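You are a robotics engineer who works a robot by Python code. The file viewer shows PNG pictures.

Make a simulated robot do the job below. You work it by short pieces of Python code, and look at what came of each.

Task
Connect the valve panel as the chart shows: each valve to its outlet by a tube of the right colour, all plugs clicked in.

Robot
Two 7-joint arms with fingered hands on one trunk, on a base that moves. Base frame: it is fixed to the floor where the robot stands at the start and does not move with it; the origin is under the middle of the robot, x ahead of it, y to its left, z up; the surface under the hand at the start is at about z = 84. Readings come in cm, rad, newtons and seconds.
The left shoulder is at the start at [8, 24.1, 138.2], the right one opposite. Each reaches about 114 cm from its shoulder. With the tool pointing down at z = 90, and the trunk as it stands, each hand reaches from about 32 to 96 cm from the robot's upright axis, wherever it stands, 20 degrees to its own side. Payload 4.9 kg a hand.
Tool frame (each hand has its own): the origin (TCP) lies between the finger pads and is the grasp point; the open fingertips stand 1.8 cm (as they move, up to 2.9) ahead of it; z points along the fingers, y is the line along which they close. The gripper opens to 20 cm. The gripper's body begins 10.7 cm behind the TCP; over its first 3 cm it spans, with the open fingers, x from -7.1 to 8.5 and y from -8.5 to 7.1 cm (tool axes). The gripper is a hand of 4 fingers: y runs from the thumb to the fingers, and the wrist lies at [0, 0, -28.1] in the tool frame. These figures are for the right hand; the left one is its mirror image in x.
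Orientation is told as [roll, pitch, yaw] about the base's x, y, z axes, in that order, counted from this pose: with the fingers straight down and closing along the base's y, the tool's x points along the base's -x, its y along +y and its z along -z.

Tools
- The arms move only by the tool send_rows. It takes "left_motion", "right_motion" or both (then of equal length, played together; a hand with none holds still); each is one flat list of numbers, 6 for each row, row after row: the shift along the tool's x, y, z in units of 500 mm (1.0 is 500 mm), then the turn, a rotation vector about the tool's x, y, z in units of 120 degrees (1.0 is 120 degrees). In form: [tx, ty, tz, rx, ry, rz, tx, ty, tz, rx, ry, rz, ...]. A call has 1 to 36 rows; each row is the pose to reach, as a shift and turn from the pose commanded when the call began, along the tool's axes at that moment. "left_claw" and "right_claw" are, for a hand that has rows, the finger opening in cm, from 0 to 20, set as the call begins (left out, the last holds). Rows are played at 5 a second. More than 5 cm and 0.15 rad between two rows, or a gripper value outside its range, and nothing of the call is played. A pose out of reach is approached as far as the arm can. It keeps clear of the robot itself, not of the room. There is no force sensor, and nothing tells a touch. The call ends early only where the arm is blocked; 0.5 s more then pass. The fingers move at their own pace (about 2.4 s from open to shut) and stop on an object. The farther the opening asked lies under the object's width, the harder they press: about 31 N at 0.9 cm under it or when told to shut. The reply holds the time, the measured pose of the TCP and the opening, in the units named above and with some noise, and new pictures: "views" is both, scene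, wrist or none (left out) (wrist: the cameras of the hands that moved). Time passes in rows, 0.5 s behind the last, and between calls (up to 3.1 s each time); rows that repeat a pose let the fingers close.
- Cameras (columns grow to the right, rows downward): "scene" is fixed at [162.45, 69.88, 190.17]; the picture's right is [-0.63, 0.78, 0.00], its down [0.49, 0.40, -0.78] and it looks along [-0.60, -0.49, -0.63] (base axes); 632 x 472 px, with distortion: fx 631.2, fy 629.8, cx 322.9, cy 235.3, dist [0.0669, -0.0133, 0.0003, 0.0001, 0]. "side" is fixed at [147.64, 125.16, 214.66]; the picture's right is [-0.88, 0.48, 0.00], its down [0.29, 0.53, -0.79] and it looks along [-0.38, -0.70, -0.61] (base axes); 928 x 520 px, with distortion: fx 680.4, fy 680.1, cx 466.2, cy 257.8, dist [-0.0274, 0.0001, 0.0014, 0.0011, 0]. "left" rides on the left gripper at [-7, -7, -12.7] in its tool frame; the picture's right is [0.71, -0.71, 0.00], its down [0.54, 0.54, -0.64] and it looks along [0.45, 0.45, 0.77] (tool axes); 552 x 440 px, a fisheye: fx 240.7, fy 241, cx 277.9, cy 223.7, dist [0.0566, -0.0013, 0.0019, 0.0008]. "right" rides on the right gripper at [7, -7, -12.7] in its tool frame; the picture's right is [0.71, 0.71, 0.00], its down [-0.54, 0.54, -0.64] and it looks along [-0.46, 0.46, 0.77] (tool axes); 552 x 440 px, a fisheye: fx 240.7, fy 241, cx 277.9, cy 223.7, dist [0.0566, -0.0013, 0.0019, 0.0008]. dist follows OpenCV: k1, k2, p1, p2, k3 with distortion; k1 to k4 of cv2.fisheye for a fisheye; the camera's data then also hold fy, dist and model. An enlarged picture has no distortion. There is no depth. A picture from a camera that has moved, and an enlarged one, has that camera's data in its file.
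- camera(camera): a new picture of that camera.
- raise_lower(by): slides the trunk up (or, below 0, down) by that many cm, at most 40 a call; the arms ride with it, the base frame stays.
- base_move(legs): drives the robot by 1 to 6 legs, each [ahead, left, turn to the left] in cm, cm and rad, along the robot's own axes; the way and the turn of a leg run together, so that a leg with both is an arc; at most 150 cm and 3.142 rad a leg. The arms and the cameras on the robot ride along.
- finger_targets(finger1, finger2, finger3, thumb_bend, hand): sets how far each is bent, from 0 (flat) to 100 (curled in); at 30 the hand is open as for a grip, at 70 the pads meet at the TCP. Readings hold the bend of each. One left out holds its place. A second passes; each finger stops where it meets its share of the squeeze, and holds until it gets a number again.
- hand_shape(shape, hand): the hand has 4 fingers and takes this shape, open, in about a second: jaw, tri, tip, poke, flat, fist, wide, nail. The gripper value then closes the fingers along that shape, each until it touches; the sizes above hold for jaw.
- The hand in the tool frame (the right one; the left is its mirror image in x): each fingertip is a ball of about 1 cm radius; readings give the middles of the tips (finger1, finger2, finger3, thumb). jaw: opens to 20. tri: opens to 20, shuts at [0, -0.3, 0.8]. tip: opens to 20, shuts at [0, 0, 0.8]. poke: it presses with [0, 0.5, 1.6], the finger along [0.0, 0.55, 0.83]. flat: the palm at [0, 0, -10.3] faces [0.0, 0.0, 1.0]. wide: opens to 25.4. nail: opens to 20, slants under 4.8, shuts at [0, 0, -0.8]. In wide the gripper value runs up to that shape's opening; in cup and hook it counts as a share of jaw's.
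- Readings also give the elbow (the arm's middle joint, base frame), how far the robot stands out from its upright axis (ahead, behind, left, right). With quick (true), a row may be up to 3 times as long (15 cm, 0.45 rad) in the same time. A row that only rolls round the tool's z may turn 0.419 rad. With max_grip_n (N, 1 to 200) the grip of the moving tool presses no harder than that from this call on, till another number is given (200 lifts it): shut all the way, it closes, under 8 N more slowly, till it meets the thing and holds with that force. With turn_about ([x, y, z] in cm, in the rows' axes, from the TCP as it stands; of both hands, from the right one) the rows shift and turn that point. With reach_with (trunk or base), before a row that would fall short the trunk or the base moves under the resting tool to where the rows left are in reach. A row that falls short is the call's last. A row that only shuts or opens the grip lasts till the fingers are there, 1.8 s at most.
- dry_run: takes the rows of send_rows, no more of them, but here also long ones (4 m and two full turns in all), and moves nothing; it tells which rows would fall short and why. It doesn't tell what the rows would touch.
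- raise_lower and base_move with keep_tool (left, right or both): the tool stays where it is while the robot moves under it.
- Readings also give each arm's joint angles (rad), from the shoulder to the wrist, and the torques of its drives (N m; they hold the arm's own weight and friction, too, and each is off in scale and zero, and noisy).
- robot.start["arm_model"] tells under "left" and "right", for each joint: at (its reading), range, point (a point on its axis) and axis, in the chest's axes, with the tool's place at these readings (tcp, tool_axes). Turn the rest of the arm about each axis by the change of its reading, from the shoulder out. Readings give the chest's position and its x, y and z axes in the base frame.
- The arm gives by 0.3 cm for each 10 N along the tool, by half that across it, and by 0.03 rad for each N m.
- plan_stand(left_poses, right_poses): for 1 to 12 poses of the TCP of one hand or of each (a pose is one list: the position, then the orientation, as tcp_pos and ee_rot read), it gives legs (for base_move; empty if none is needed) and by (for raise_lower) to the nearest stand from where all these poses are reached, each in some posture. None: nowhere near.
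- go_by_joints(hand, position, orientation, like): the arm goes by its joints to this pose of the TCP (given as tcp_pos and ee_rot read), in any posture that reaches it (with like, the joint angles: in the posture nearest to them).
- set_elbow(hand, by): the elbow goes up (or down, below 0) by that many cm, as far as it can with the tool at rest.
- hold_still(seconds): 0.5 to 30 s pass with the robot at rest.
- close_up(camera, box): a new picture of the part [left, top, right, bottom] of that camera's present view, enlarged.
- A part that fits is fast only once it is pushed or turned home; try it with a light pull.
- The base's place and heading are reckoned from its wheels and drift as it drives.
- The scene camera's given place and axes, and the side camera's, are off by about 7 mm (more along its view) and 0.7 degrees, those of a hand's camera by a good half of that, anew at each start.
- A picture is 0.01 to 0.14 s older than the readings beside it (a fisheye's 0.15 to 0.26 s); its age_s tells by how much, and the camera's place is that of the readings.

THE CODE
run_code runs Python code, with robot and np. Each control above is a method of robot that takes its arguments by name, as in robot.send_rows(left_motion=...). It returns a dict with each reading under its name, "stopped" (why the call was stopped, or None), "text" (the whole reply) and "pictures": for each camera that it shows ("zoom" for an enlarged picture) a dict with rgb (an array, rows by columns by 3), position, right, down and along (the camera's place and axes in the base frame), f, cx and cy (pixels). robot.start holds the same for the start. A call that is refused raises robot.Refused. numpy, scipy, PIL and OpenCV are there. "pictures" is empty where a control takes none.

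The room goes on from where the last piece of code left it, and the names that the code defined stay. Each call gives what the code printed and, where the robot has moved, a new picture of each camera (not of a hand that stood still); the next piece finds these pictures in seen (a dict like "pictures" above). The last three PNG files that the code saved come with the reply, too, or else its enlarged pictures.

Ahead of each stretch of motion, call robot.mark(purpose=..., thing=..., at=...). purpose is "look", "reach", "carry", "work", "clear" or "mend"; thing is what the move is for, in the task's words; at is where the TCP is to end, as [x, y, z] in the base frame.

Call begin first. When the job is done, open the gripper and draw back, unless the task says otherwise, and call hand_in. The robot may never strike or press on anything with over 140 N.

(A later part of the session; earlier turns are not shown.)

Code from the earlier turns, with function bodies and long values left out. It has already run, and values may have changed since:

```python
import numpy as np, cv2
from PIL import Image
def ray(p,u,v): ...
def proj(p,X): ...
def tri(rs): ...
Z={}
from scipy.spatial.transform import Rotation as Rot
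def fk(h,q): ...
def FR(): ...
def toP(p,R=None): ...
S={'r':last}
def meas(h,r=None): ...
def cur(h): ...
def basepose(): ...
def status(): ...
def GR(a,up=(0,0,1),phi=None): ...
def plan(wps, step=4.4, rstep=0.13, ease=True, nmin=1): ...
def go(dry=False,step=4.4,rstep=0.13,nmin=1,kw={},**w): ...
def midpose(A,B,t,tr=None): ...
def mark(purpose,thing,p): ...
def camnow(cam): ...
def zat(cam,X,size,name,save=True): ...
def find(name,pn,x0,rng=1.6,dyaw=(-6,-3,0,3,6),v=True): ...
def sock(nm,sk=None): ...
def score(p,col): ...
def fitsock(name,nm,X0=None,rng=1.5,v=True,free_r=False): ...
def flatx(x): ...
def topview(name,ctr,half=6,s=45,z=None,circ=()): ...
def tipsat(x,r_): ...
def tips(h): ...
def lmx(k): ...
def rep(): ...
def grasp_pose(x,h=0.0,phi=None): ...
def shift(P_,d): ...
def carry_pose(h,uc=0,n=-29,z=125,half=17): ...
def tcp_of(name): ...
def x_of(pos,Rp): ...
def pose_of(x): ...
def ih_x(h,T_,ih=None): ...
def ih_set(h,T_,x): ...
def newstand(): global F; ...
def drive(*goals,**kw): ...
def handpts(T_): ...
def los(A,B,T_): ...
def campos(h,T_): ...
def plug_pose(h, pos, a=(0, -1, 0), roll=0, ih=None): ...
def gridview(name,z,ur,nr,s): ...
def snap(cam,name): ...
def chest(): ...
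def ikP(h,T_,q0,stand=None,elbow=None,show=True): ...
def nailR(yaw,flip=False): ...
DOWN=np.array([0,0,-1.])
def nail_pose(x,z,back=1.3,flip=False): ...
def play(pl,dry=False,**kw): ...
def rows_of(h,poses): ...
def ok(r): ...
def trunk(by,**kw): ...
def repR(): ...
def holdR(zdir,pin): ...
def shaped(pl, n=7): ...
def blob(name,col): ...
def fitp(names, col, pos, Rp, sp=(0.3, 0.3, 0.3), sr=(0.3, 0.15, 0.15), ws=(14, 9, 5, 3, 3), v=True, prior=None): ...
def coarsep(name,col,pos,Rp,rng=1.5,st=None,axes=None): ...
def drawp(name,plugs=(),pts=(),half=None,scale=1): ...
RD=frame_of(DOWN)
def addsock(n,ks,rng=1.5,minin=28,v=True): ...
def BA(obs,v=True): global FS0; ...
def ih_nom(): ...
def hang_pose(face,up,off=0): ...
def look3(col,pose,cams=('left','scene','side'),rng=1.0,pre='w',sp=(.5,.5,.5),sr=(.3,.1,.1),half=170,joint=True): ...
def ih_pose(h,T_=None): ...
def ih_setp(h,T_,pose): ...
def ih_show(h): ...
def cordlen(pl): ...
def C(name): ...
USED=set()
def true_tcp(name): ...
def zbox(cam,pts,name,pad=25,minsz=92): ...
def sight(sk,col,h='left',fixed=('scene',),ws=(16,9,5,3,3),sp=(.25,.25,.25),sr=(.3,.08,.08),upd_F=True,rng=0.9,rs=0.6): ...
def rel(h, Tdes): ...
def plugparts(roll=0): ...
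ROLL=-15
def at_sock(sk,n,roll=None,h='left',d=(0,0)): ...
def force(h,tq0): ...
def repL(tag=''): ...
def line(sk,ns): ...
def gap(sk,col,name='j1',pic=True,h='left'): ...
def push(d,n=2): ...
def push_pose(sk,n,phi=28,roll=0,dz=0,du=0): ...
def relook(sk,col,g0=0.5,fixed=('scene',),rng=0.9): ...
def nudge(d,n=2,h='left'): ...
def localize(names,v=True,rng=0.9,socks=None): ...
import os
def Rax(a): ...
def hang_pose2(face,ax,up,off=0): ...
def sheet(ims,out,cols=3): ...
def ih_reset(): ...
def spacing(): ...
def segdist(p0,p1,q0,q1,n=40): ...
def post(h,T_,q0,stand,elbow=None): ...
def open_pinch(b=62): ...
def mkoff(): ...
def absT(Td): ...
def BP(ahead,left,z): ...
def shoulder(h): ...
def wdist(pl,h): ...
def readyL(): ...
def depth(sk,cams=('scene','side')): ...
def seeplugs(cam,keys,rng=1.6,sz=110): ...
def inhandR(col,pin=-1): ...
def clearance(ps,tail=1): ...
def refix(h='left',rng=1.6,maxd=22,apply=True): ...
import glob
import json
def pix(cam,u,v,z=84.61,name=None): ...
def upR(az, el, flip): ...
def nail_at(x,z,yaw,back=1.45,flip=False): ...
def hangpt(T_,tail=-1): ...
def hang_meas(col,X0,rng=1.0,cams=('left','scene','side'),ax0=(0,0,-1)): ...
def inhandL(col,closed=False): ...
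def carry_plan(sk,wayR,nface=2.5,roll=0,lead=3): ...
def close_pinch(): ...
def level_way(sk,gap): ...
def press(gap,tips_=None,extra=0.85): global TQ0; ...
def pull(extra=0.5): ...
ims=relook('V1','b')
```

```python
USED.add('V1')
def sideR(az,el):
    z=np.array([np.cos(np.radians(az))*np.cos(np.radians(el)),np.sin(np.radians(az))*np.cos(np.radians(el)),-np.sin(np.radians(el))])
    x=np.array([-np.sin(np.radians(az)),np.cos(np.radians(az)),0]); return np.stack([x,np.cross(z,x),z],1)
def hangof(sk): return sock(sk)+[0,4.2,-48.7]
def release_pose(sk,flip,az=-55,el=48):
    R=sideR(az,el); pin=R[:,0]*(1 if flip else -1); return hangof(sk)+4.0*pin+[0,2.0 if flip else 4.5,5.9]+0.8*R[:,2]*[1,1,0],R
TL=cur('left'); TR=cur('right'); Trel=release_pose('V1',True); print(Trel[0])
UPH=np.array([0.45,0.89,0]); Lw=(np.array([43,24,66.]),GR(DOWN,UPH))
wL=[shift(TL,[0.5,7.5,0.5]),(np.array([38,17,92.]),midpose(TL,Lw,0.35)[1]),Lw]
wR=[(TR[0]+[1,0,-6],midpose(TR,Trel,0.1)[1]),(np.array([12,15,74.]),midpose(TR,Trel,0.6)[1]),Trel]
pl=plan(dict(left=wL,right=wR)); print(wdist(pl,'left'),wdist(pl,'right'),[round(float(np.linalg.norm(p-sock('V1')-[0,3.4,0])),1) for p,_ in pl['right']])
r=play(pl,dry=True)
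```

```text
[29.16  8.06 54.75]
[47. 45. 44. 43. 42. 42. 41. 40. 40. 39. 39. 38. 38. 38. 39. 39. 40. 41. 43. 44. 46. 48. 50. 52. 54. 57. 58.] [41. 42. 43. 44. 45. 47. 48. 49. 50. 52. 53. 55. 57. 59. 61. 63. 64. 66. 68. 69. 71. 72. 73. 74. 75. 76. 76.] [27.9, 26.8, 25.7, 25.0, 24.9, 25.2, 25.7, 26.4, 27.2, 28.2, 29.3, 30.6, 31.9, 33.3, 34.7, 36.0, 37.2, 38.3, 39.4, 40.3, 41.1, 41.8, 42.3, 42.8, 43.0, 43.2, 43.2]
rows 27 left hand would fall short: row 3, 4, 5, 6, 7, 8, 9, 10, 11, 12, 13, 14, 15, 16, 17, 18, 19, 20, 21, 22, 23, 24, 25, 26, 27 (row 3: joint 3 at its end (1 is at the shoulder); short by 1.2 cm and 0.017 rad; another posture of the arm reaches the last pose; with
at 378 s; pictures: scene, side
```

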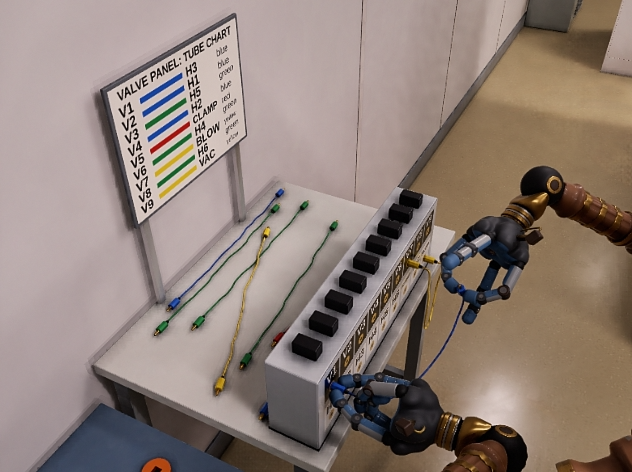

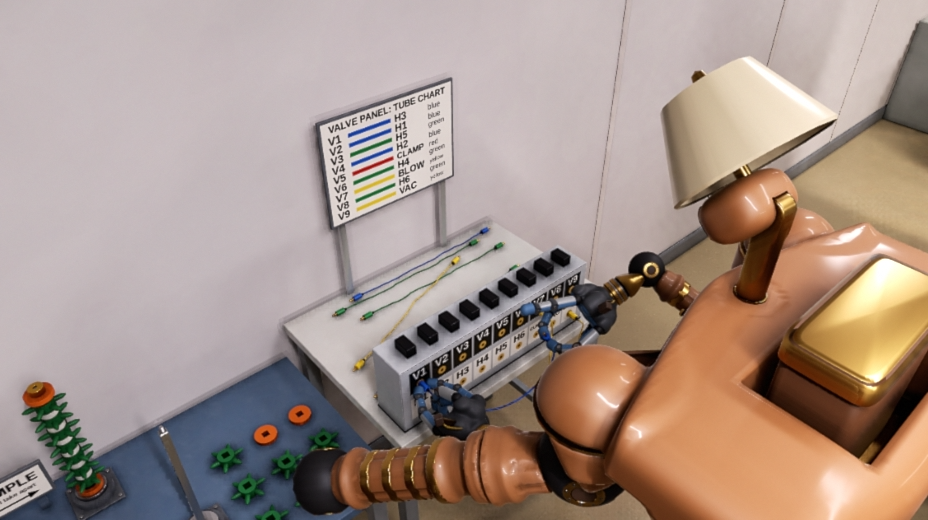

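```python
def yawed(T_,d,yaw=0,pitch=0): return T_[0]+np.array(d,float),Rot.from_euler('xz',[pitch,yaw],degrees=True).as_matrix()@T_[1]
for yw,pt in ((-12,0),(-20,10),(-10,20),(0,25)):
    A=yawed(TL,[0.5,7,0.8],yw,pt); B=yawed(TL,[11,13,-5],-30,25)
    wL=[A,B,Lw]; pl=plan(dict(left=wL,right=wR)); print(yw,pt,A[1][:,2],B[1][:,2],end=' '); r=play(pl,dry=True)
    if ok(r): break
```

```text
-12 0 [-0.21 -0.98 -0.05] [-0.44 -0.76 -0.47] rows 35 left hand would fall short: row 2, 3, 4, 5, 6, 7, 8, 9, 10, 11, 12, 13, 14, 15, 16, 17, 18, 19, 20, 21, 22, 23, 24, 25, 26, 27, 28, 29, 30, 31, 32, 33, 34, 35 (row 2: joint 3 at its end (1 is at the shoulder); short by 0.5 cm and 0.017 rad; another posture of 
-20 10 [-0.33 -0.92 -0.22] [-0.44 -0.76 -0.47] rows 36 left hand would fall short: row 17, 18, 19, 20, 21, 22, 23, 24, 25, 26, 27, 28, 29, 30, 31, 32, 33, 34, 35, 36 (row 17: joint 3, 7 at its end (1 is at the shoulder); short by 1.0 cm and 0.087 rad; another posture of the arm reaches the last pose; with reach_wi
-10 20 [-0.16 -0.91 -0.39] [-0.44 -0.76 -0.47] rows 35 left hand would fall short: row 16, 17, 18, 19, 20, 21, 22, 23, 24, 25, 26, 27, 28, 29, 30, 31, 32, 33, 34, 35 (row 16: joint 3, 7 at its end (1 is at the shoulder); short by 0.7 cm and 0.07 rad; another posture of the arm reaches the last pose; with reach_wit
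0 25 [-0.   -0.88 -0.47] [-0.44 -0.76 -0.47] rows 36 left hand would fall short: row 17, 18, 19, 20, 21, 22, 23, 24, 25, 26, 27, 28, 29, 30, 31, 32, 33, 34, 35, 36 (row 17: joint 3 at its end (1 is at the shoulder); short by 1.3 cm and 0.105 rad; another posture of the arm reaches the last pose; with reach_with
at 378 s; pictures: scene, side
```

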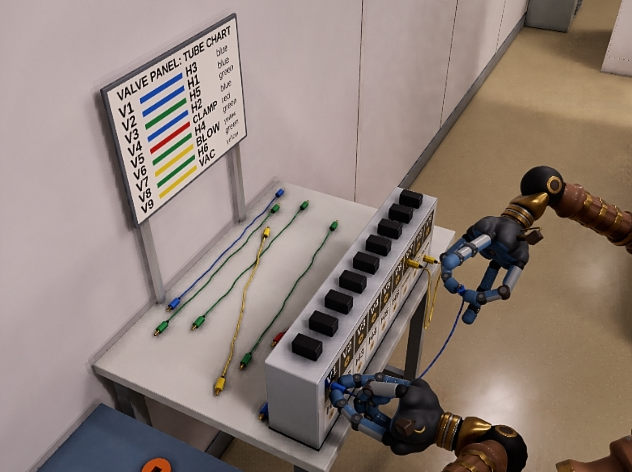

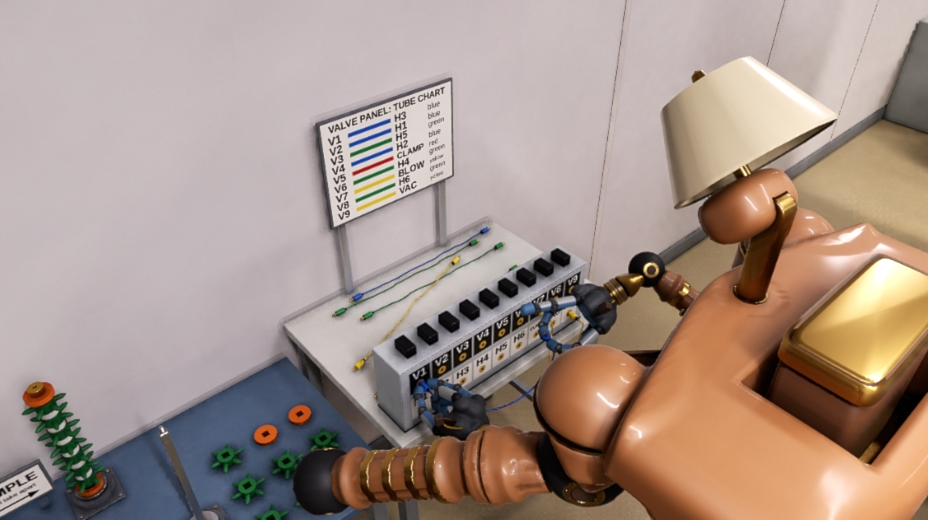

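```python
P_=np.array([30,-2,60.])
for cam,nm in (('scene','s1'),('side','s2')): zat(cam,P_,200,nm,0)
print(os.path.exists('pics/453_side.png'))
# earlier pictures in which the leg was in view
def loadpic(f,cam):
    j=json.load(open(f[:-4]+'.json')); p=dict(Z[cam+'0']); p['rgb']=np.array(Image.open(f).convert('RGB')); return p
im=np.array(Image.open('pics/%s'%sorted([os.path.basename(f) for f in glob.glob('pics/4[0-1]*_side.png')])[-1]).convert('RGB')).copy()
c=camnow('side'); crop=cv2.resize(im[380:520,330:470],None,fx=5,fy=5,interpolation=cv2.INTER_CUBIC)
for z in (50,60,70,78):
    for (u,n) in ((28,0),(32,0),(32,-4)):
        q=(proj(c,np.array([u,n,z]))[0]-[330,380]+0.5)*5; cv2.drawMarker(crop,(int(q[0]),int(q[1])),(255,0,255),cv2.MARKER_CROSS,9,1)
Image.fromarray(crop).save('a.png')
qL=np.array(S['r']['left_joint angles']); st=(14,64.1,-89.7,138.3)
for up in ((1,0,0),(0.8,0.6,0),(0.6,0.8,0),(0.45,0.89,0)):
    for el in ([10,60,-40],[-10,45,-35]):
        q,e,Pq=post('left',hang_pose(hangof('V1'),up),[1.2,.6,-2.2,1.4,.8,-.4,-.4],st,el); print(up,'e%.1f'%e,q,Pq[3])
```

```text
True
(1, 0, 0) e1.6 [ 0.33  0.68 -1.96  0.2   2.82 -1.03 -2.39] [ 43.02  30.   102.8 ]
(1, 0, 0) e1.6 [ 0.32  0.68 -1.96  0.19  2.83 -1.03 -2.39] [ 42.98  30.   102.79]
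(0.8, 0.6, 0) e0.0 [ 1.08  0.54 -2.04  0.97  2.32 -0.32 -1.91] [55.22 43.47 99.21]
(0.8, 0.6, 0) e0.0 [ 1.26  0.31 -1.71  0.97  1.62 -0.56 -1.67] [49.2  48.84 95.69]
(0.6, 0.8, 0) e0.0 [ 1.17  0.54 -2.21  1.1   1.37  0.06 -0.75] [55.74 45.62 98.77]
(0.6, 0.8, 0) e0.0 [ 1.55  0.29 -2.07  1.1  -1.71  0.25  1.85] [48.9  52.84 95.05]
(0.45, 0.89, 0) e0.0 [ 1.17  0.52 -2.27  1.14 -1.03 -0.25  1.78] [55.06 46.15 98.33]
(0.45, 0.89, 0) e0.0 [ 1.65  0.28 -2.22  1.14  0.57 -0.11 -0.32] [48.14 54.22 94.76]
at 378 s; pictures: a.png
```

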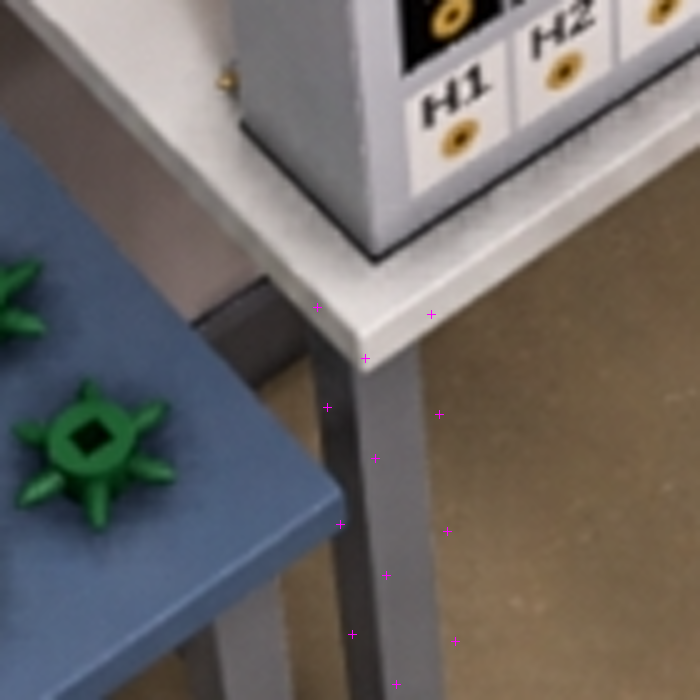

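```python
snap('left','s1'); 
Xc,e=tri([ray(C('s1'),84,277),ray(camnow('side'),398.5,479)]); print('blue table corner',Xc,e)
UPH=np.array([0.6,0.8,0]); Lw=(np.array([42,25,64.]),GR(DOWN,UPH))
found=None
for yw,pt in ((-20,10),(-10,20)):
  for ub in ((1,0,0),(0.8,-0.3,0.5)):
    A=yawed(TL,[0.5,7,0.8],yw,pt); B=(np.array([35,17,92.]),GR([0.0,-0.45,-0.9],ub))
    wL=[A,B,Lw]; pl=plan(dict(left=wL,right=wR)); print(yw,pt,B[1][:,2],end=' '); r=play(pl,dry=True)
    if ok(r): found=pl; break
  if found: break
```

```text
blue table corner [35.3   2.15 72.23] [0.02047629314559904, 0.020476293145611727]
-20 10 [-0.78 -0.28 -0.56] rows 31 left hand would fall short: row 26, 28, 29, 30, 31 (row 26: joint 3 at its end (1 is at the shoulder); short by 1.7 cm and 0.052 rad; another posture of the arm reaches the last pose; with reach_with the robot looks for a place from which the rows are in reach
-20 10 [-0.66  0.08 -0.74] rows 33 left hand would fall short: row 30, 31, 32, 33 (row 30: joint 1, 3 at its end (1 is at the shoulder); short by 1.7 cm and 0.105 rad; another posture of the arm reaches the last pose; with reach_with the robot looks for a place from which the rows are in reach)
-10 20 [-0.78 -0.28 -0.56] rows 30 left hand would fall short: row 27, 28, 29, 30 (row 27: joint 1, 3 at its end (1 is at the shoulder); short by 2.9 cm and 0.122 rad; another posture of the arm reaches the last pose; with reach_with the robot looks for a place from which the rows are in reach)
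-10 20 [-0.66  0.08 -0.74] rows 32 left hand would fall short: row 7, 29, 30, 31, 32 (row 7: joint 4 at its end (1 is at the shoulder); short by 0.5 cm and 0.07 rad; another posture of the arm reaches the last pose; with reach_with the robot looks for a place from which the rows are in reach)
at 378 s; pictures: scene, side
```

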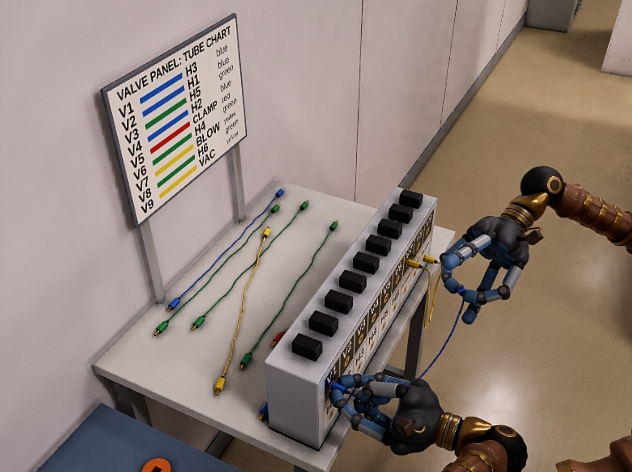

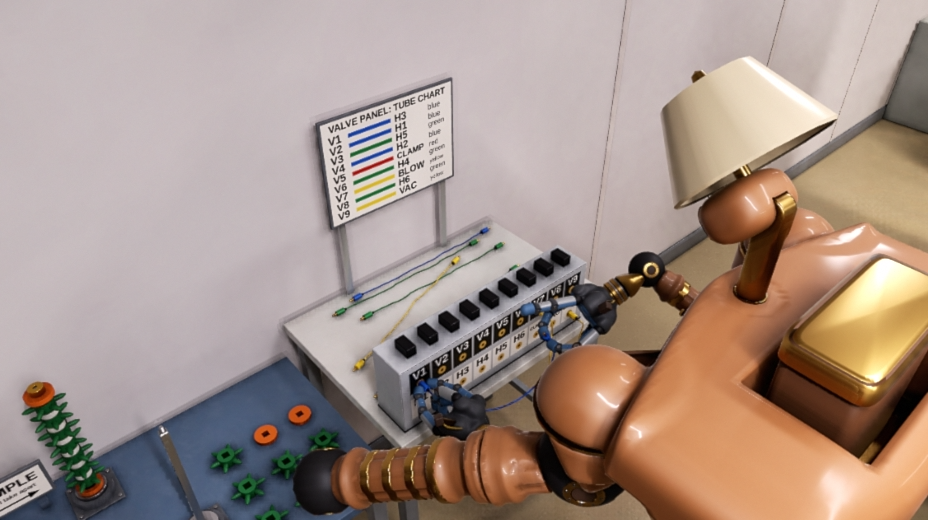

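```python
Lw=(np.array([48,15,65.]),GR(DOWN,[0.8,0.6,0])); found=None
for yw,pt in ((-20,10),(-10,20)):
    A=yawed(TL,[0.5,7,0.8],yw,pt); B=(np.array([37,15,92.]),GR([0.0,-0.45,-0.9],(1,0.1,0)))
    wL=[A,B,Lw]; pl=plan(dict(left=wL,right=wR),rstep=0.14); r=play(pl,dry=True)
    if ok(r): found=pl; break
if found:
    print(cordlen(pl)); print(np.array([p for p,_ in pl['left'][:8]]))
```

```text
rows 29 every row is in reach
[28. 26. 25. 25. 24. 24. 25. 25. 25. 25. 26. 26. 26. 27. 27. 27. 28. 28. 29. 30. 31. 31. 30. 28. 27. 26. 24. 23. 23.]
[[25.8   4.17 97.66]
 [25.92  6.69 97.97]
 [26.11  9.18 98.24]
 [26.5  10.55 98.28]
 [26.94 11.33 98.19]
 [27.38 11.91 98.06]
 [27.8  12.37 97.9 ]
 [28.22 12.75 97.73]]
at 378 s; pictures: scene, side
```

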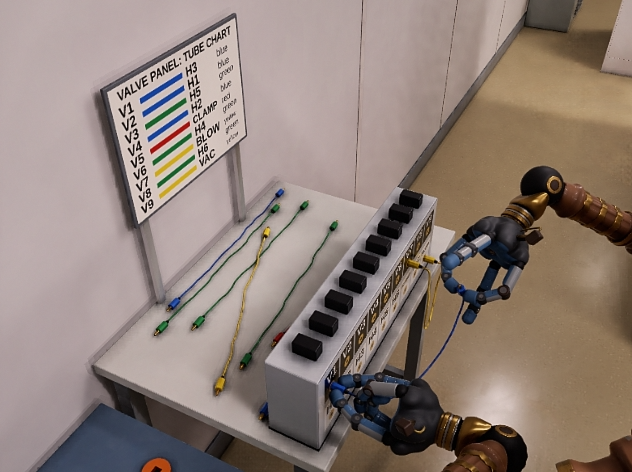

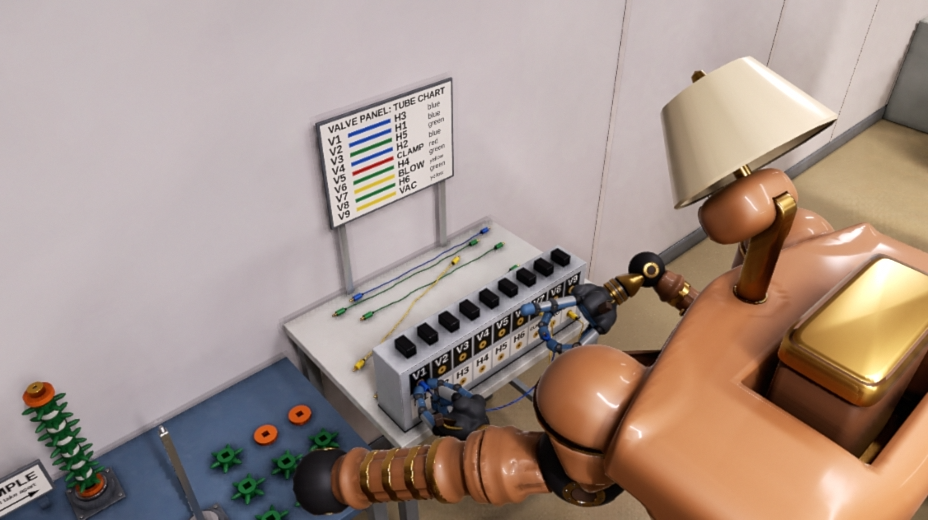

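```python
mark('clear','blue tube',Lw[0]); open_pinch(58); mark('carry','blue tube',Trel[0]); play(pl); status(); repR()
```

```text
bend [59.0, 100.0, 58.0, 93.0] spacing 7.34
t 387.3 base [14.05 64.09] -89.7 chest z 138.31
left tcp [48.17 14.7  64.74] err [ 0.17 -0.3  -0.26] [ 0.02 -0.21  0.13] elbow [ 77.34  49.73 116.06] q [ 1.46  1.13 -2.56  1.53  0.01  0.29  0.69] bend [57.0, 100.0, 57.0, 92.0]
right tcp [29.17  7.58 54.56] err [ 0.02 -0.48 -0.19] [-0.08  0.02 -0.22] elbow [-3.46 53.37 93.91] q [ 1.31 -0.09 -1.9   1.18 -0.1  -0.48  0.02] bend [16.0, 73.0, 26.0, 63.0]
tcp [29.17  7.58 54.56] err [ 0.02 -0.48 -0.19] tips z [54.58 56.12 54.1  54.35] [ 0.04  1.47 -0.77  0.   -1.3  -0.89] open 0.97 tq [-0.58 -7.84 -1.45 12.82 -0.09  1.56  0.01]
at 387 s; pictures: scene, right, left, side
```

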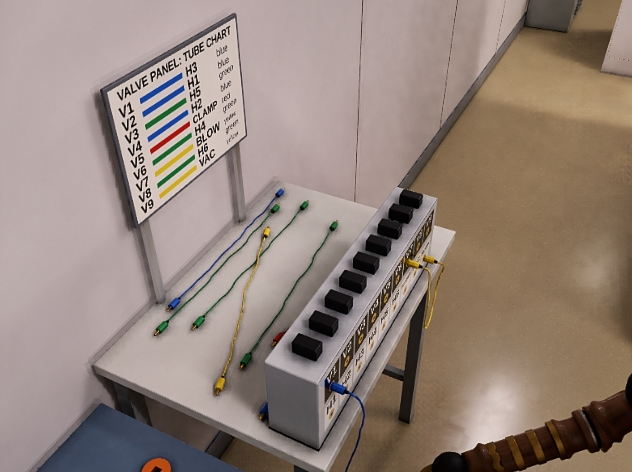

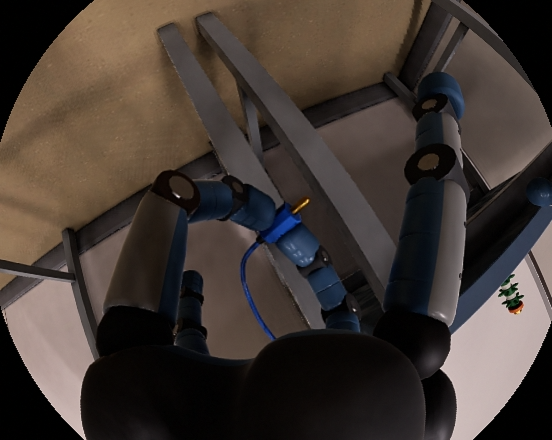

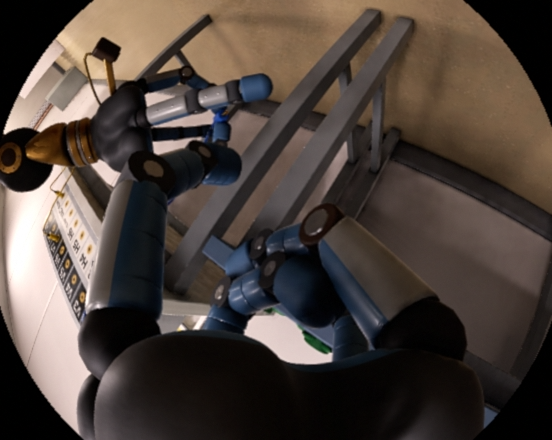

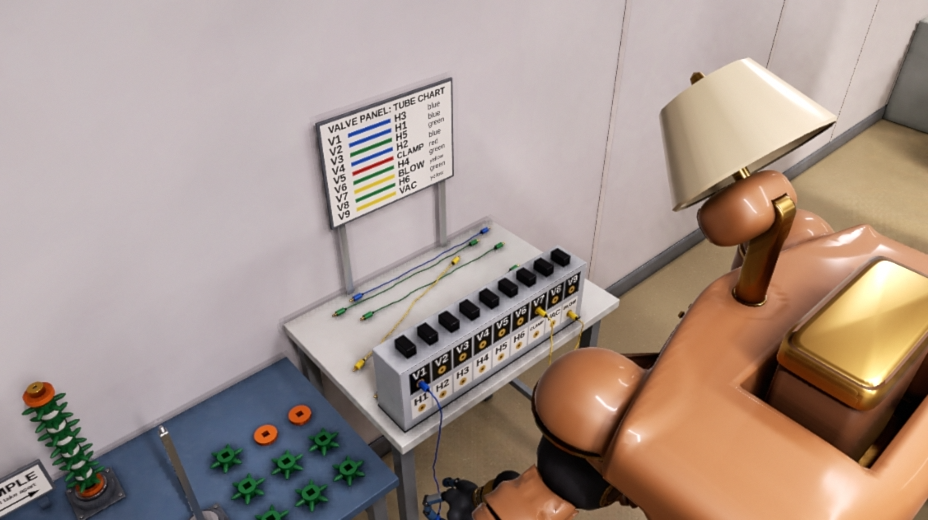

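```python
T0=cur('right'); zt=T0[1][:,2]; UPH=np.array([0.6,0.8,0]); HG=hangof('V1')+[0,0.5,0]
plR=[T0]*3+plan({'right':[(T0[0]-zt*5,T0[1]),(T0[0]+np.array([-21,11,12]),T0[1])]})['right']
plL=plan({'left':[hang_pose(HG,UPH,7)]},step=3.2)['left']; n=max(len(plR),len(plL)+7)
pl={'left':[cur('left')]*(n-len(plL))+plL,'right':plR+[plR[-1]]*(n-len(plR))}; print(cordlen(pl))
r=play(pl,dry=True)
if ok(r):
    mark('clear','blue tube',plR[-1][0]); play(pl,right_claw=4.0); status()
```

```text
[23. 23. 23. 22. 23. 24. 27. 30. 32. 34. 33. 32. 30. 29. 28. 28.]
rows 16 every row is in reach
t 395.2 base [14.05 64.09] -89.7 chest z 138.23
left tcp [30.22 10.88 51.28] err [0.03 0.02 0.12] [-0.05  0.11  0.08] elbow [59.06 53.28 98.16] q [ 1.56  0.55 -2.42  1.25 -0.08  0.02  0.53] bend [57.0, 100.0, 57.0, 92.0]
right tcp [ 7.8  18.74 66.76] err [-0.36 -0.31  0.01] [-0.08  0.02 -0.22] elbow [ 22.13  61.03 106.93] q [ 1.35 -0.88 -0.54  1.94  0.36 -1.18 -1.73] bend [0.0, 67.0, 0.0, 57.0]
at 395 s; pictures: scene, right, left, side
```

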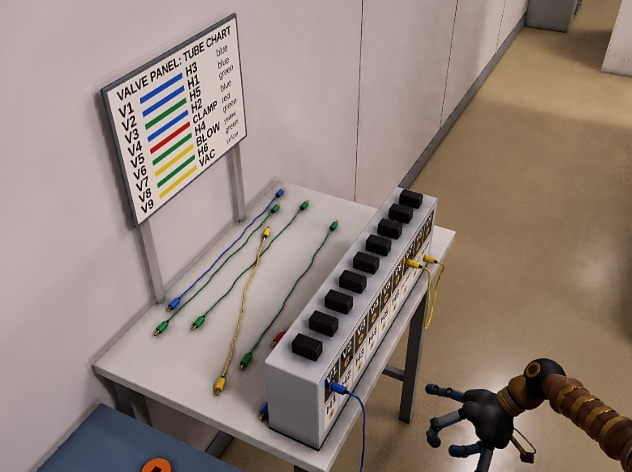

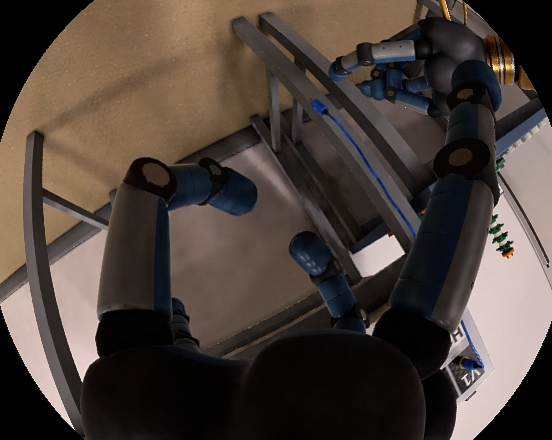

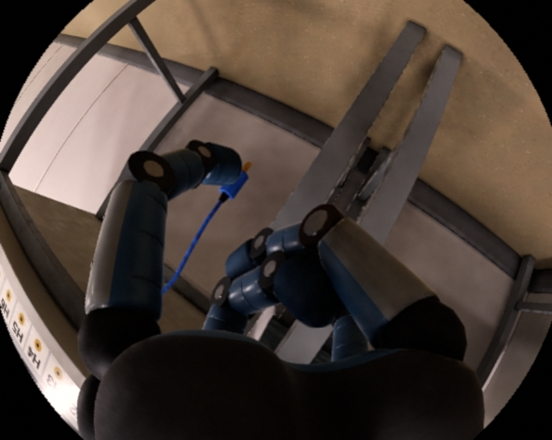

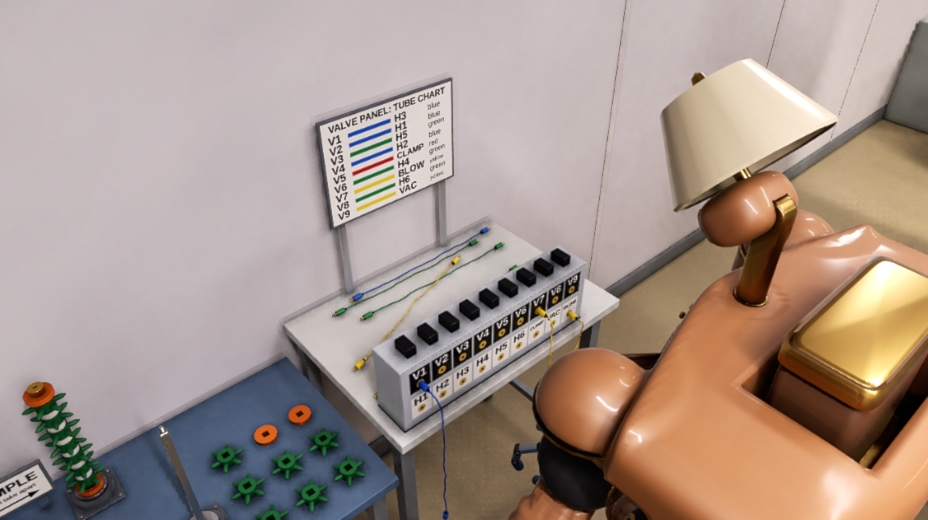

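```python
X0,e=tri([ray(camnow('left'),243,174),ray(camnow('right'),313,101)]); print(X0,e,proj(camnow('side'),X0))
o=look3('b',(X0,RD),cams=('left','right'),rng=2.5)
```

```text
[24.29  5.87 48.59] [0.34423432824958133, 0.3442343282495984] [[445.17 517.48]]
['wleft'] [24.35  5.6  48.88] axis [-0.04 -0.15 -0.99] d [ 0.01  0.04 -0.14] [-8.6  8.3  3. ] ['103/151']
['wright'] [24.41  5.77 48.57] axis [-0.05 -0.15 -0.99] d [-0.06  0.03 -0.26] [-7.5  8.4  3.7] ['67/71']
tri [24.38  5.86 48.81] [0.15 0.15]
at 395 s; pictures: a.png
```

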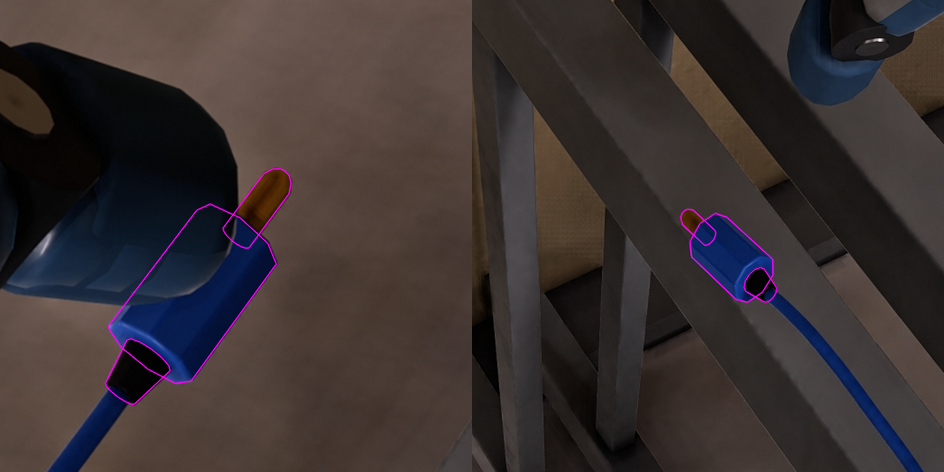

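```python
o=look3('b',(o['X'],RD),cams=('left','right'),rng=2.0)
```

```text
['wleft'] [24.36  5.61 48.88] axis [-0.04 -0.15 -0.99] d [ 0.    0.09 -0.2 ] [-8.9  8.4  3.1] ['102/150']
['wright'] [24.38  5.82 48.6 ] axis [-0.05 -0.15 -0.99] d [ 0.    0.06 -0.25] [-7.   8.4  3.6] ['69/72']
tri [24.38  5.86 48.81] [0.15 0.15]
at 395 s; pictures: a.png
```

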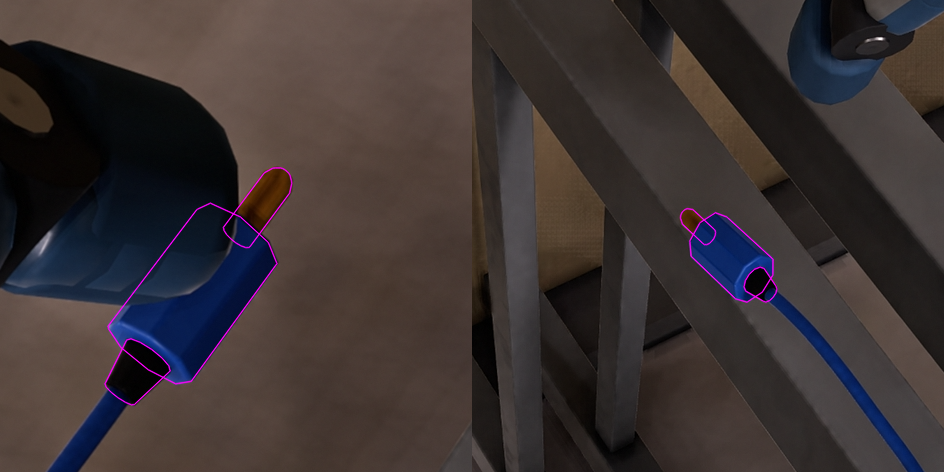

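```python
def on_left_ray(o):
    c=C('wleft')['position']; d=o['wleft'][0]-c; d/=np.linalg.norm(d); return c+d*((o['X']-c)@d)
X=on_left_ray(o); ax=(o['wleft'][1][:,0]+o['wright'][1][:,0])/2; print(X,ax)
Tg=hang_pose2(X,ax,UPH,0); way=[hang_pose2(X,ax,UPH,3.0),Tg]
r=go(left=way,step=2.4,dry=True)
def jpath(h,q1,n=9):
    q0=np.array(S['r'][h+'_joint angles']); c,Rb=chest()
    for t in np.linspace(0,1,n):
        p,R,pts,_=fk(h,q0+(q1-q0)*t); print('  tcp',Rb@p+c,'z',(Rb@R)[:,2],'elbow',Rb@pts[3]+c,'wrist',Rb@pts[5]+c)
b=basepose(); st=(b[0],b[1],np.degrees(b[2]),S['r']['chest position'][2])
Rw=(np.array([-16,14,96.]),sideR(-55,50))
q,e,Pq=post('right',Rw,[1.6,1.2,-2.2,2.2,.5,-.6,1.2],st,[5,-62,-18]); print(e,q,Pq[3]); jpath('right',q)
if ok(r):
    mark('reach','blue tube',Tg[0]); go(left=way,step=2.4); status()
```

```text
[24.44  5.81 48.93] [-0.05 -0.15 -0.99]
rows 5 every row is in reach
0.0006580089913050702 [ 1.8   1.2  -2.05  2.42  0.88 -0.87  0.15] [-51.04  62.01 120.13]
  tcp [ 7.44 19.29 67.07] z [ 0.39 -0.55 -0.74] elbow [ 21.6   61.76 107.03] wrist [-3.41 34.85 87.76]
  tcp [-7.08  5.92 76.31] z [ 0.23 -0.74 -0.64] elbow [ 13.37  57.79 100.07] wrist [-13.41  26.65  94.14]
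  tcp [-16.3   -2.74  88.43] z [ 0.14 -0.86 -0.49] elbow [ 3.48 54.72 95.52] wrist [-20.29  21.38 102.23]
  tcp [-19.85  -7.26  99.8 ] z [ 0.14 -0.92 -0.36] elbow [-7.37 52.88 93.57] wrist [-23.89  18.57 110.04]
  tcp [-19.    -8.42 107.55] z [ 0.21 -0.93 -0.3 ] elbow [-18.43  52.4   94.26] wrist [-24.91  17.68 116.03]
  tcp [-16.07  -6.8  110.22] z [ 0.3  -0.9  -0.33] elbow [-28.97  53.29  97.52] wrist [-24.53  18.33 119.42]
  tcp [-13.55  -2.6  107.99] z [ 0.38 -0.82 -0.44] elbow [-38.3   55.4  103.14] wrist [-24.08  20.36 120.22]
  tcp [-13.31   4.29 102.44] z [ 0.4 -0.7 -0.6] elbow [-45.82  58.43 110.81] wrist [-24.55  23.81 119.19]
  tcp [-16.  14.  96.] z [ 0.37 -0.53 -0.77] elbow [-51.04  62.01 120.13] wrist [-26.35  28.77 117.51]
t 396.6 base [14.05 64.09] -89.7 chest z 138.23
left tcp [25.11  6.62 51.08] err [ 0.14 -0.09 -0.03] [ 0.4  -0.18 -0.18] elbow [51.21 52.17 95.51] q [ 1.53  0.35 -2.25  1.06 -0.18  0.19  0.41] bend [57.0, 100.0, 57.0, 93.0]
right tcp [ 7.82 18.76 66.76] err [-0.34 -0.3   0.01] [-0.08  0.02 -0.22] elbow [ 22.13  61.03 106.93] q [ 1.35 -0.88 -0.54  1.94  0.36 -1.18 -1.73] bend [0.0, 67.0, 0.0, 57.0]
at 397 s; pictures: scene, left, side
```

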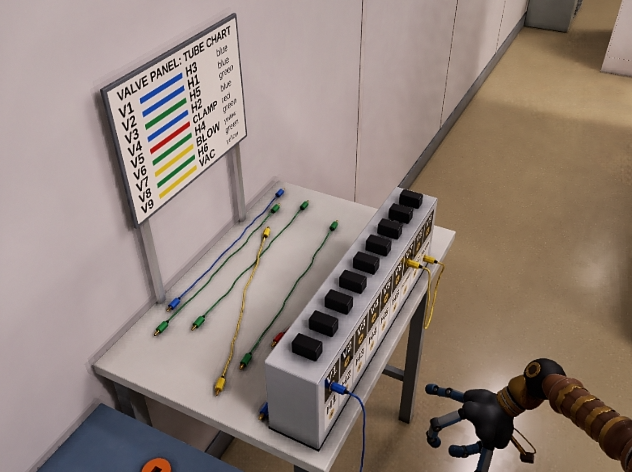

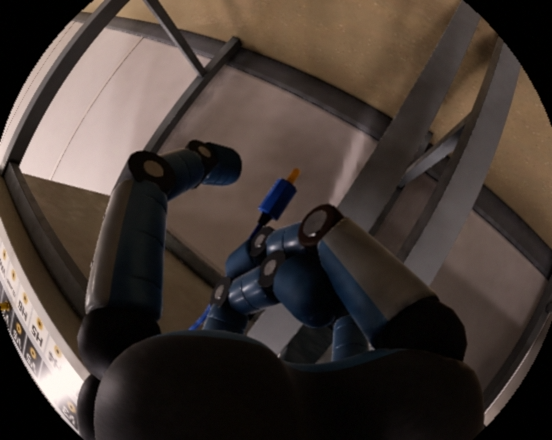

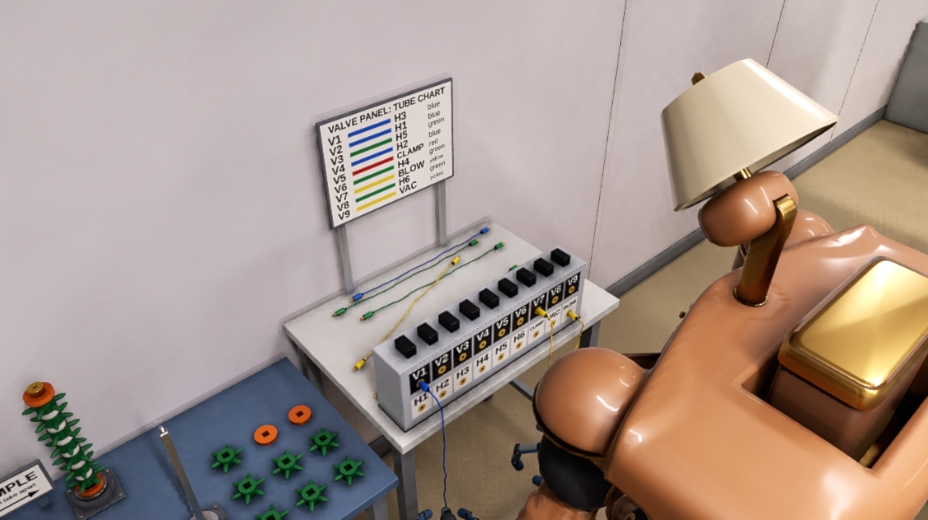

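```python
im=inhandL('b'); sheet([im],'a',1); ih_reset()
def up_plan(sk,nface=2.7,roll=None,du=0):
    roll=ROLL if roll is None else roll
    Tg=cur('left'); Tp=plug_pose('left',sock(sk)+[0,nface,0],roll=roll)
    Mid=(np.zeros(3),GR([0,-0.6,-0.8],(1,0.15,0)))
    A=(np.array([0.65*Tg[0][0]+0.35*Tp[0][0]+du,14,68.]),midpose(Tg,Mid,0.8)[1]); B=(np.array([Tp[0][0]+1,13.5,Tp[0][2]-3]),midpose(Mid,Tp,0.85)[1])
    return plan({'left':[A,B,shift(Tp,[0,2.2,0]),Tp]},rstep=0.14)['left']
ROLL=-5
plL=up_plan('H3'); TR=cur('right')
for Rw in ((np.array([-16,15,92.]),sideR(-35,40)),(np.array([-14,15,88.]),TR[1]),(np.array([-12,14,84.]),sideR(-70,30))):
    plR=plan({'right':[Rw]},step=3.5)['right']; n=max(len(plL)+2,len(plR))
    pl={'left':[cur('left')]*(n-len(plL))+plL,'right':plR+[plR[-1]]*(n-len(plR))}; print(cordlen(pl).min(),wdist(pl,'left').min(),wdist(pl,'right').min())
    r=play(pl,dry=True)
    if ok(r): break
```

```text
left face from pinch (ax,left,up) [ 1.69  0.12 -0.3 ] axis left/up deg [-0.7 -1. ]
edges 192
27.0 45.0 46.0
rows 25 every row is in reach
at 397 s; pictures: scene, side, a.png
```

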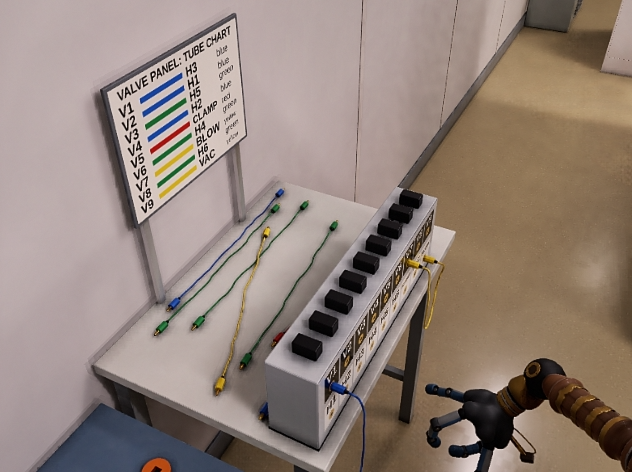

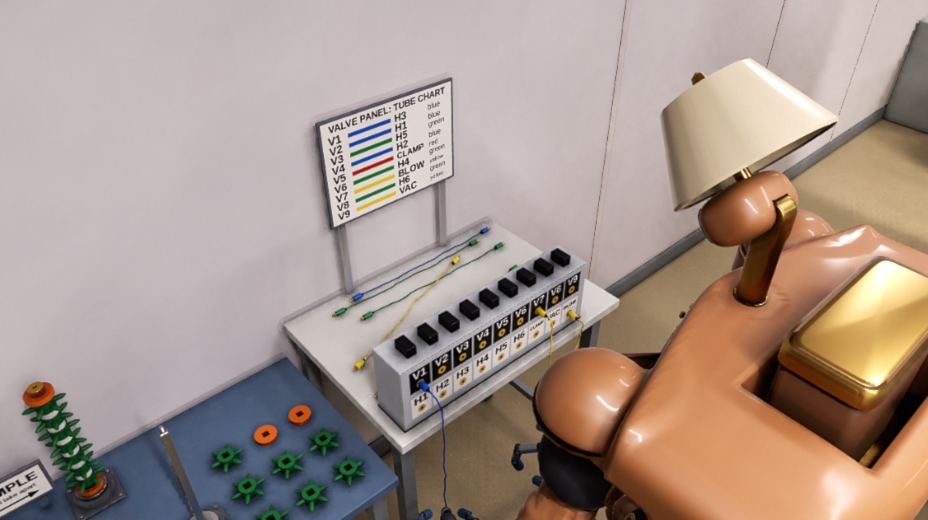

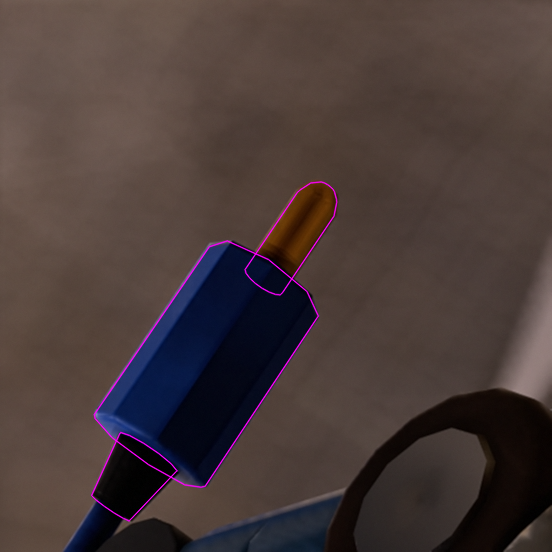

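```python
def spheres(h,closed=False):
    L=[((4,0,-13),3.3),((-4,0,-13),3.3),((0,4,-13),3.3),((0,-4,-13),3.3),((0,0,-20),4),((0,0,-28),5)]
    if h=='right':
        sx=12.6 if closed else 14.6; L+=[((7,-7,-12.7),2)]
        for s in (1,-1): L+=[((s*sx,0,-1.0),1.1),((s*(sx-2.5),0,-5),1.4),((s*7,0,-10),1.6),((0,s*2.3,-0.8),1.0),((0,s*4.5,-2.4),1.3),((0,s*6.3,-4.6),1.4),((0,s*5.7,-10),1.6)]
    else:
        t=1.5 if closed else 4; L+=[((-7,-7,-12.7),2),((0,2.7,-3.4),1.2),((0,5.5,-5),1.4),((0,5.7,-10),1.6),((0,-4.5,-5),1.4)]
        for s in (1,-1): L+=[((s*t,0,0.9),1.1),((s*(t+2),0,-1.2),1.3),((s*(t+3.3),0,-4.5),1.4),((s*6,0,-10),1.6)]
    return np.array([l[0] for l in L],float),np.array([l[1] for l in L])
def boxes(skip=()):
    B={'panel':([-30.6,-10.9,83.8],[30.6,0,103.7]),'blocks':([-28,-9.5,103],[28,-1.5,107.5]),'table':([-45,-52.6,80],[34.5,3,83.85]),'legL':([28.8,-4.5,0],[32.6,0.2,82]),'legR':([-42.5,-4.5,0],[-38,0.2,82]),
       'blue':([35.3,-55,67],[150,2.2,72.3]),'gears':([40,-50,72],[90,-3,77]),'chart':([-25.5,-52,110.5],[18.5,-49.3,141.5]),'post1':([12.7,-52.5,83],[15.1,-50,111]),'post2':([-24,-52.7,83],[-21.6,-50.2,111]),'wall':([-200,-70,0],[200,-54.5,250])}
    for k in USED:
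        if k not in skip: s=sock(k); B[k]=(s+[-0.8,0,-0.8],s+[0.8,3.6,0.8])
    return B
def clr(pl,closed={},skip=(),v=True):
    B=boxes(skip); out={}
    for h,ps in pl.items():
        Sx,Sr=spheres(h,closed.get(h,False)); W=np.array([Sx@R.T+p for p,R in ps]); res=[]
        for k,(lo,hi) in B.items():
            d=np.linalg.norm(np.maximum(0,np.maximum(np.array(lo)-W,W-np.array(hi))),axis=2)-Sr; i,j=np.unravel_index(np.argmin(d),d.shape); res.append((d[i,j],k,i,j))
        res.sort(); out[h]=res[0][0]
        if v: print(h,'; '.join('%s %.1f (row %d, at %s)'%(k,d,i,Sx[j]) for d,k,i,j in res[:3]))
    if len(pl)==2:
        (Sa,ra),(Sb,rb)=spheres('left',closed.get('left',False)),spheres('right',closed.get('right',False))
        d=[(np.linalg.norm((Sa@A[1].T+A[0])[:,None]-(Sb@Bq[1].T+Bq[0])[None],axis=2)-ra[:,None]-rb[None]).min() for A,Bq in zip(pl['left'],pl['right'])]; out['both']=min(d)
        if v: print('hands %.1f (row %d)'%(min(d),np.argmin(d)))
    return out
def join(plL,plR,leadR=0,leadL=0):
    n=max(len(plL)+leadR,len(plR)+leadL)
    f=lambda h,ps,d:([cur(h)]*d+ps+[ps[-1]]*n)[:n]
    return {'left':f('left',plL,leadR),'right':f('right',plR,leadL)}
for Rw in ((np.array([-17,19,92.]),sideR(-60,40)),(np.array([-16,19,88.]),sideR(-70,30))):
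    pl=join(plL,plan({'right':[Rw]},step=3.5)['right'],leadR=2); c_=clr(pl,{'left':True}); print(wdist(pl,'right').min()); r=play(pl,dry=True)
    if ok(r): break
```

```text
left panel 3.5 (row 24, at [ 0.  -4.5 -5. ]); legL 4.0 (row 0, at [ 3.5  0.  -1.2]); table 4.4 (row 24, at [1.5 0.  0.9])
right H9 7.5 (row 8, at [-14.6   0.   -1. ]); table 7.7 (row 5, at [-14.6   0.   -1. ]); panel 10.9 (row 6, at [-14.6   0.   -1. ])
hands 12.7 (row 22)
38.0
rows 25 every row is in reach
at 397 s; pictures: scene, side
```

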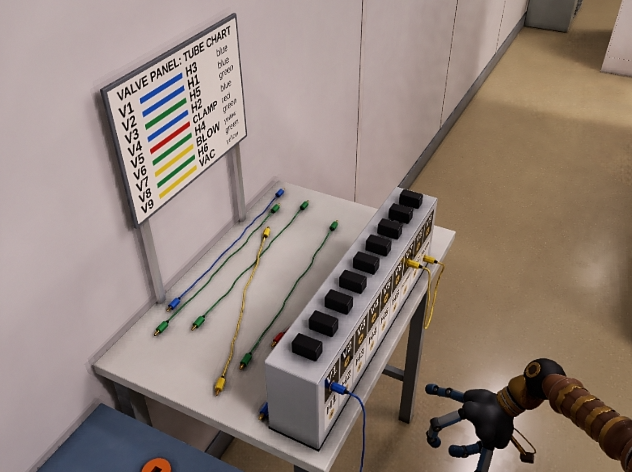

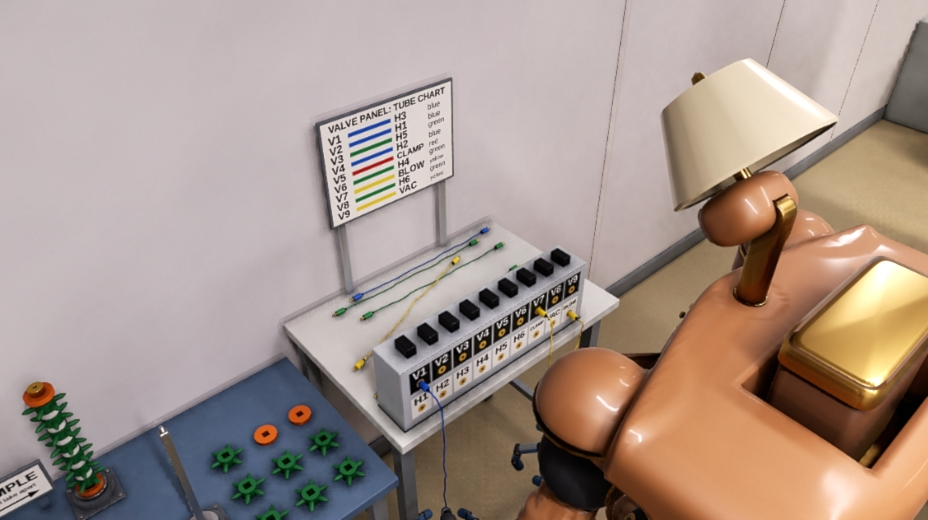

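```python
if close_pinch():
    mark('carry','blue tube',pl['left'][-1][0]); play(pl,right_claw=2.8); status(); print(spacing())
```

```text
bend [66.0, 100.0, 66.0, 92.0] spacing 3.62
t 404.3 base [14.05 64.09] -89.7 chest z 137.92
left tcp [12.48  5.36 89.88] err [-0.23  0.09 -0.06] [0.04 0.3  0.03] elbow [ 39.88  11.18 138.54] q [ 0.1   1.64 -2.31  2.09  0.66 -1.38 -0.84] bend [67.0, 100.0, 66.0, 92.0]
right tcp [-17.14  19.24  92.06] err [-0.14  0.24  0.06] [-0.02  0.45 -0.09] elbow [ 6.83 56.48 96.23] q [ 1.42 -0.45 -0.45  2.44  0.72 -1.88 -1.25] bend [0.0, 71.0, 0.0, 59.0]
2.908607914449797
at 405 s; pictures: scene, right, left, side
```

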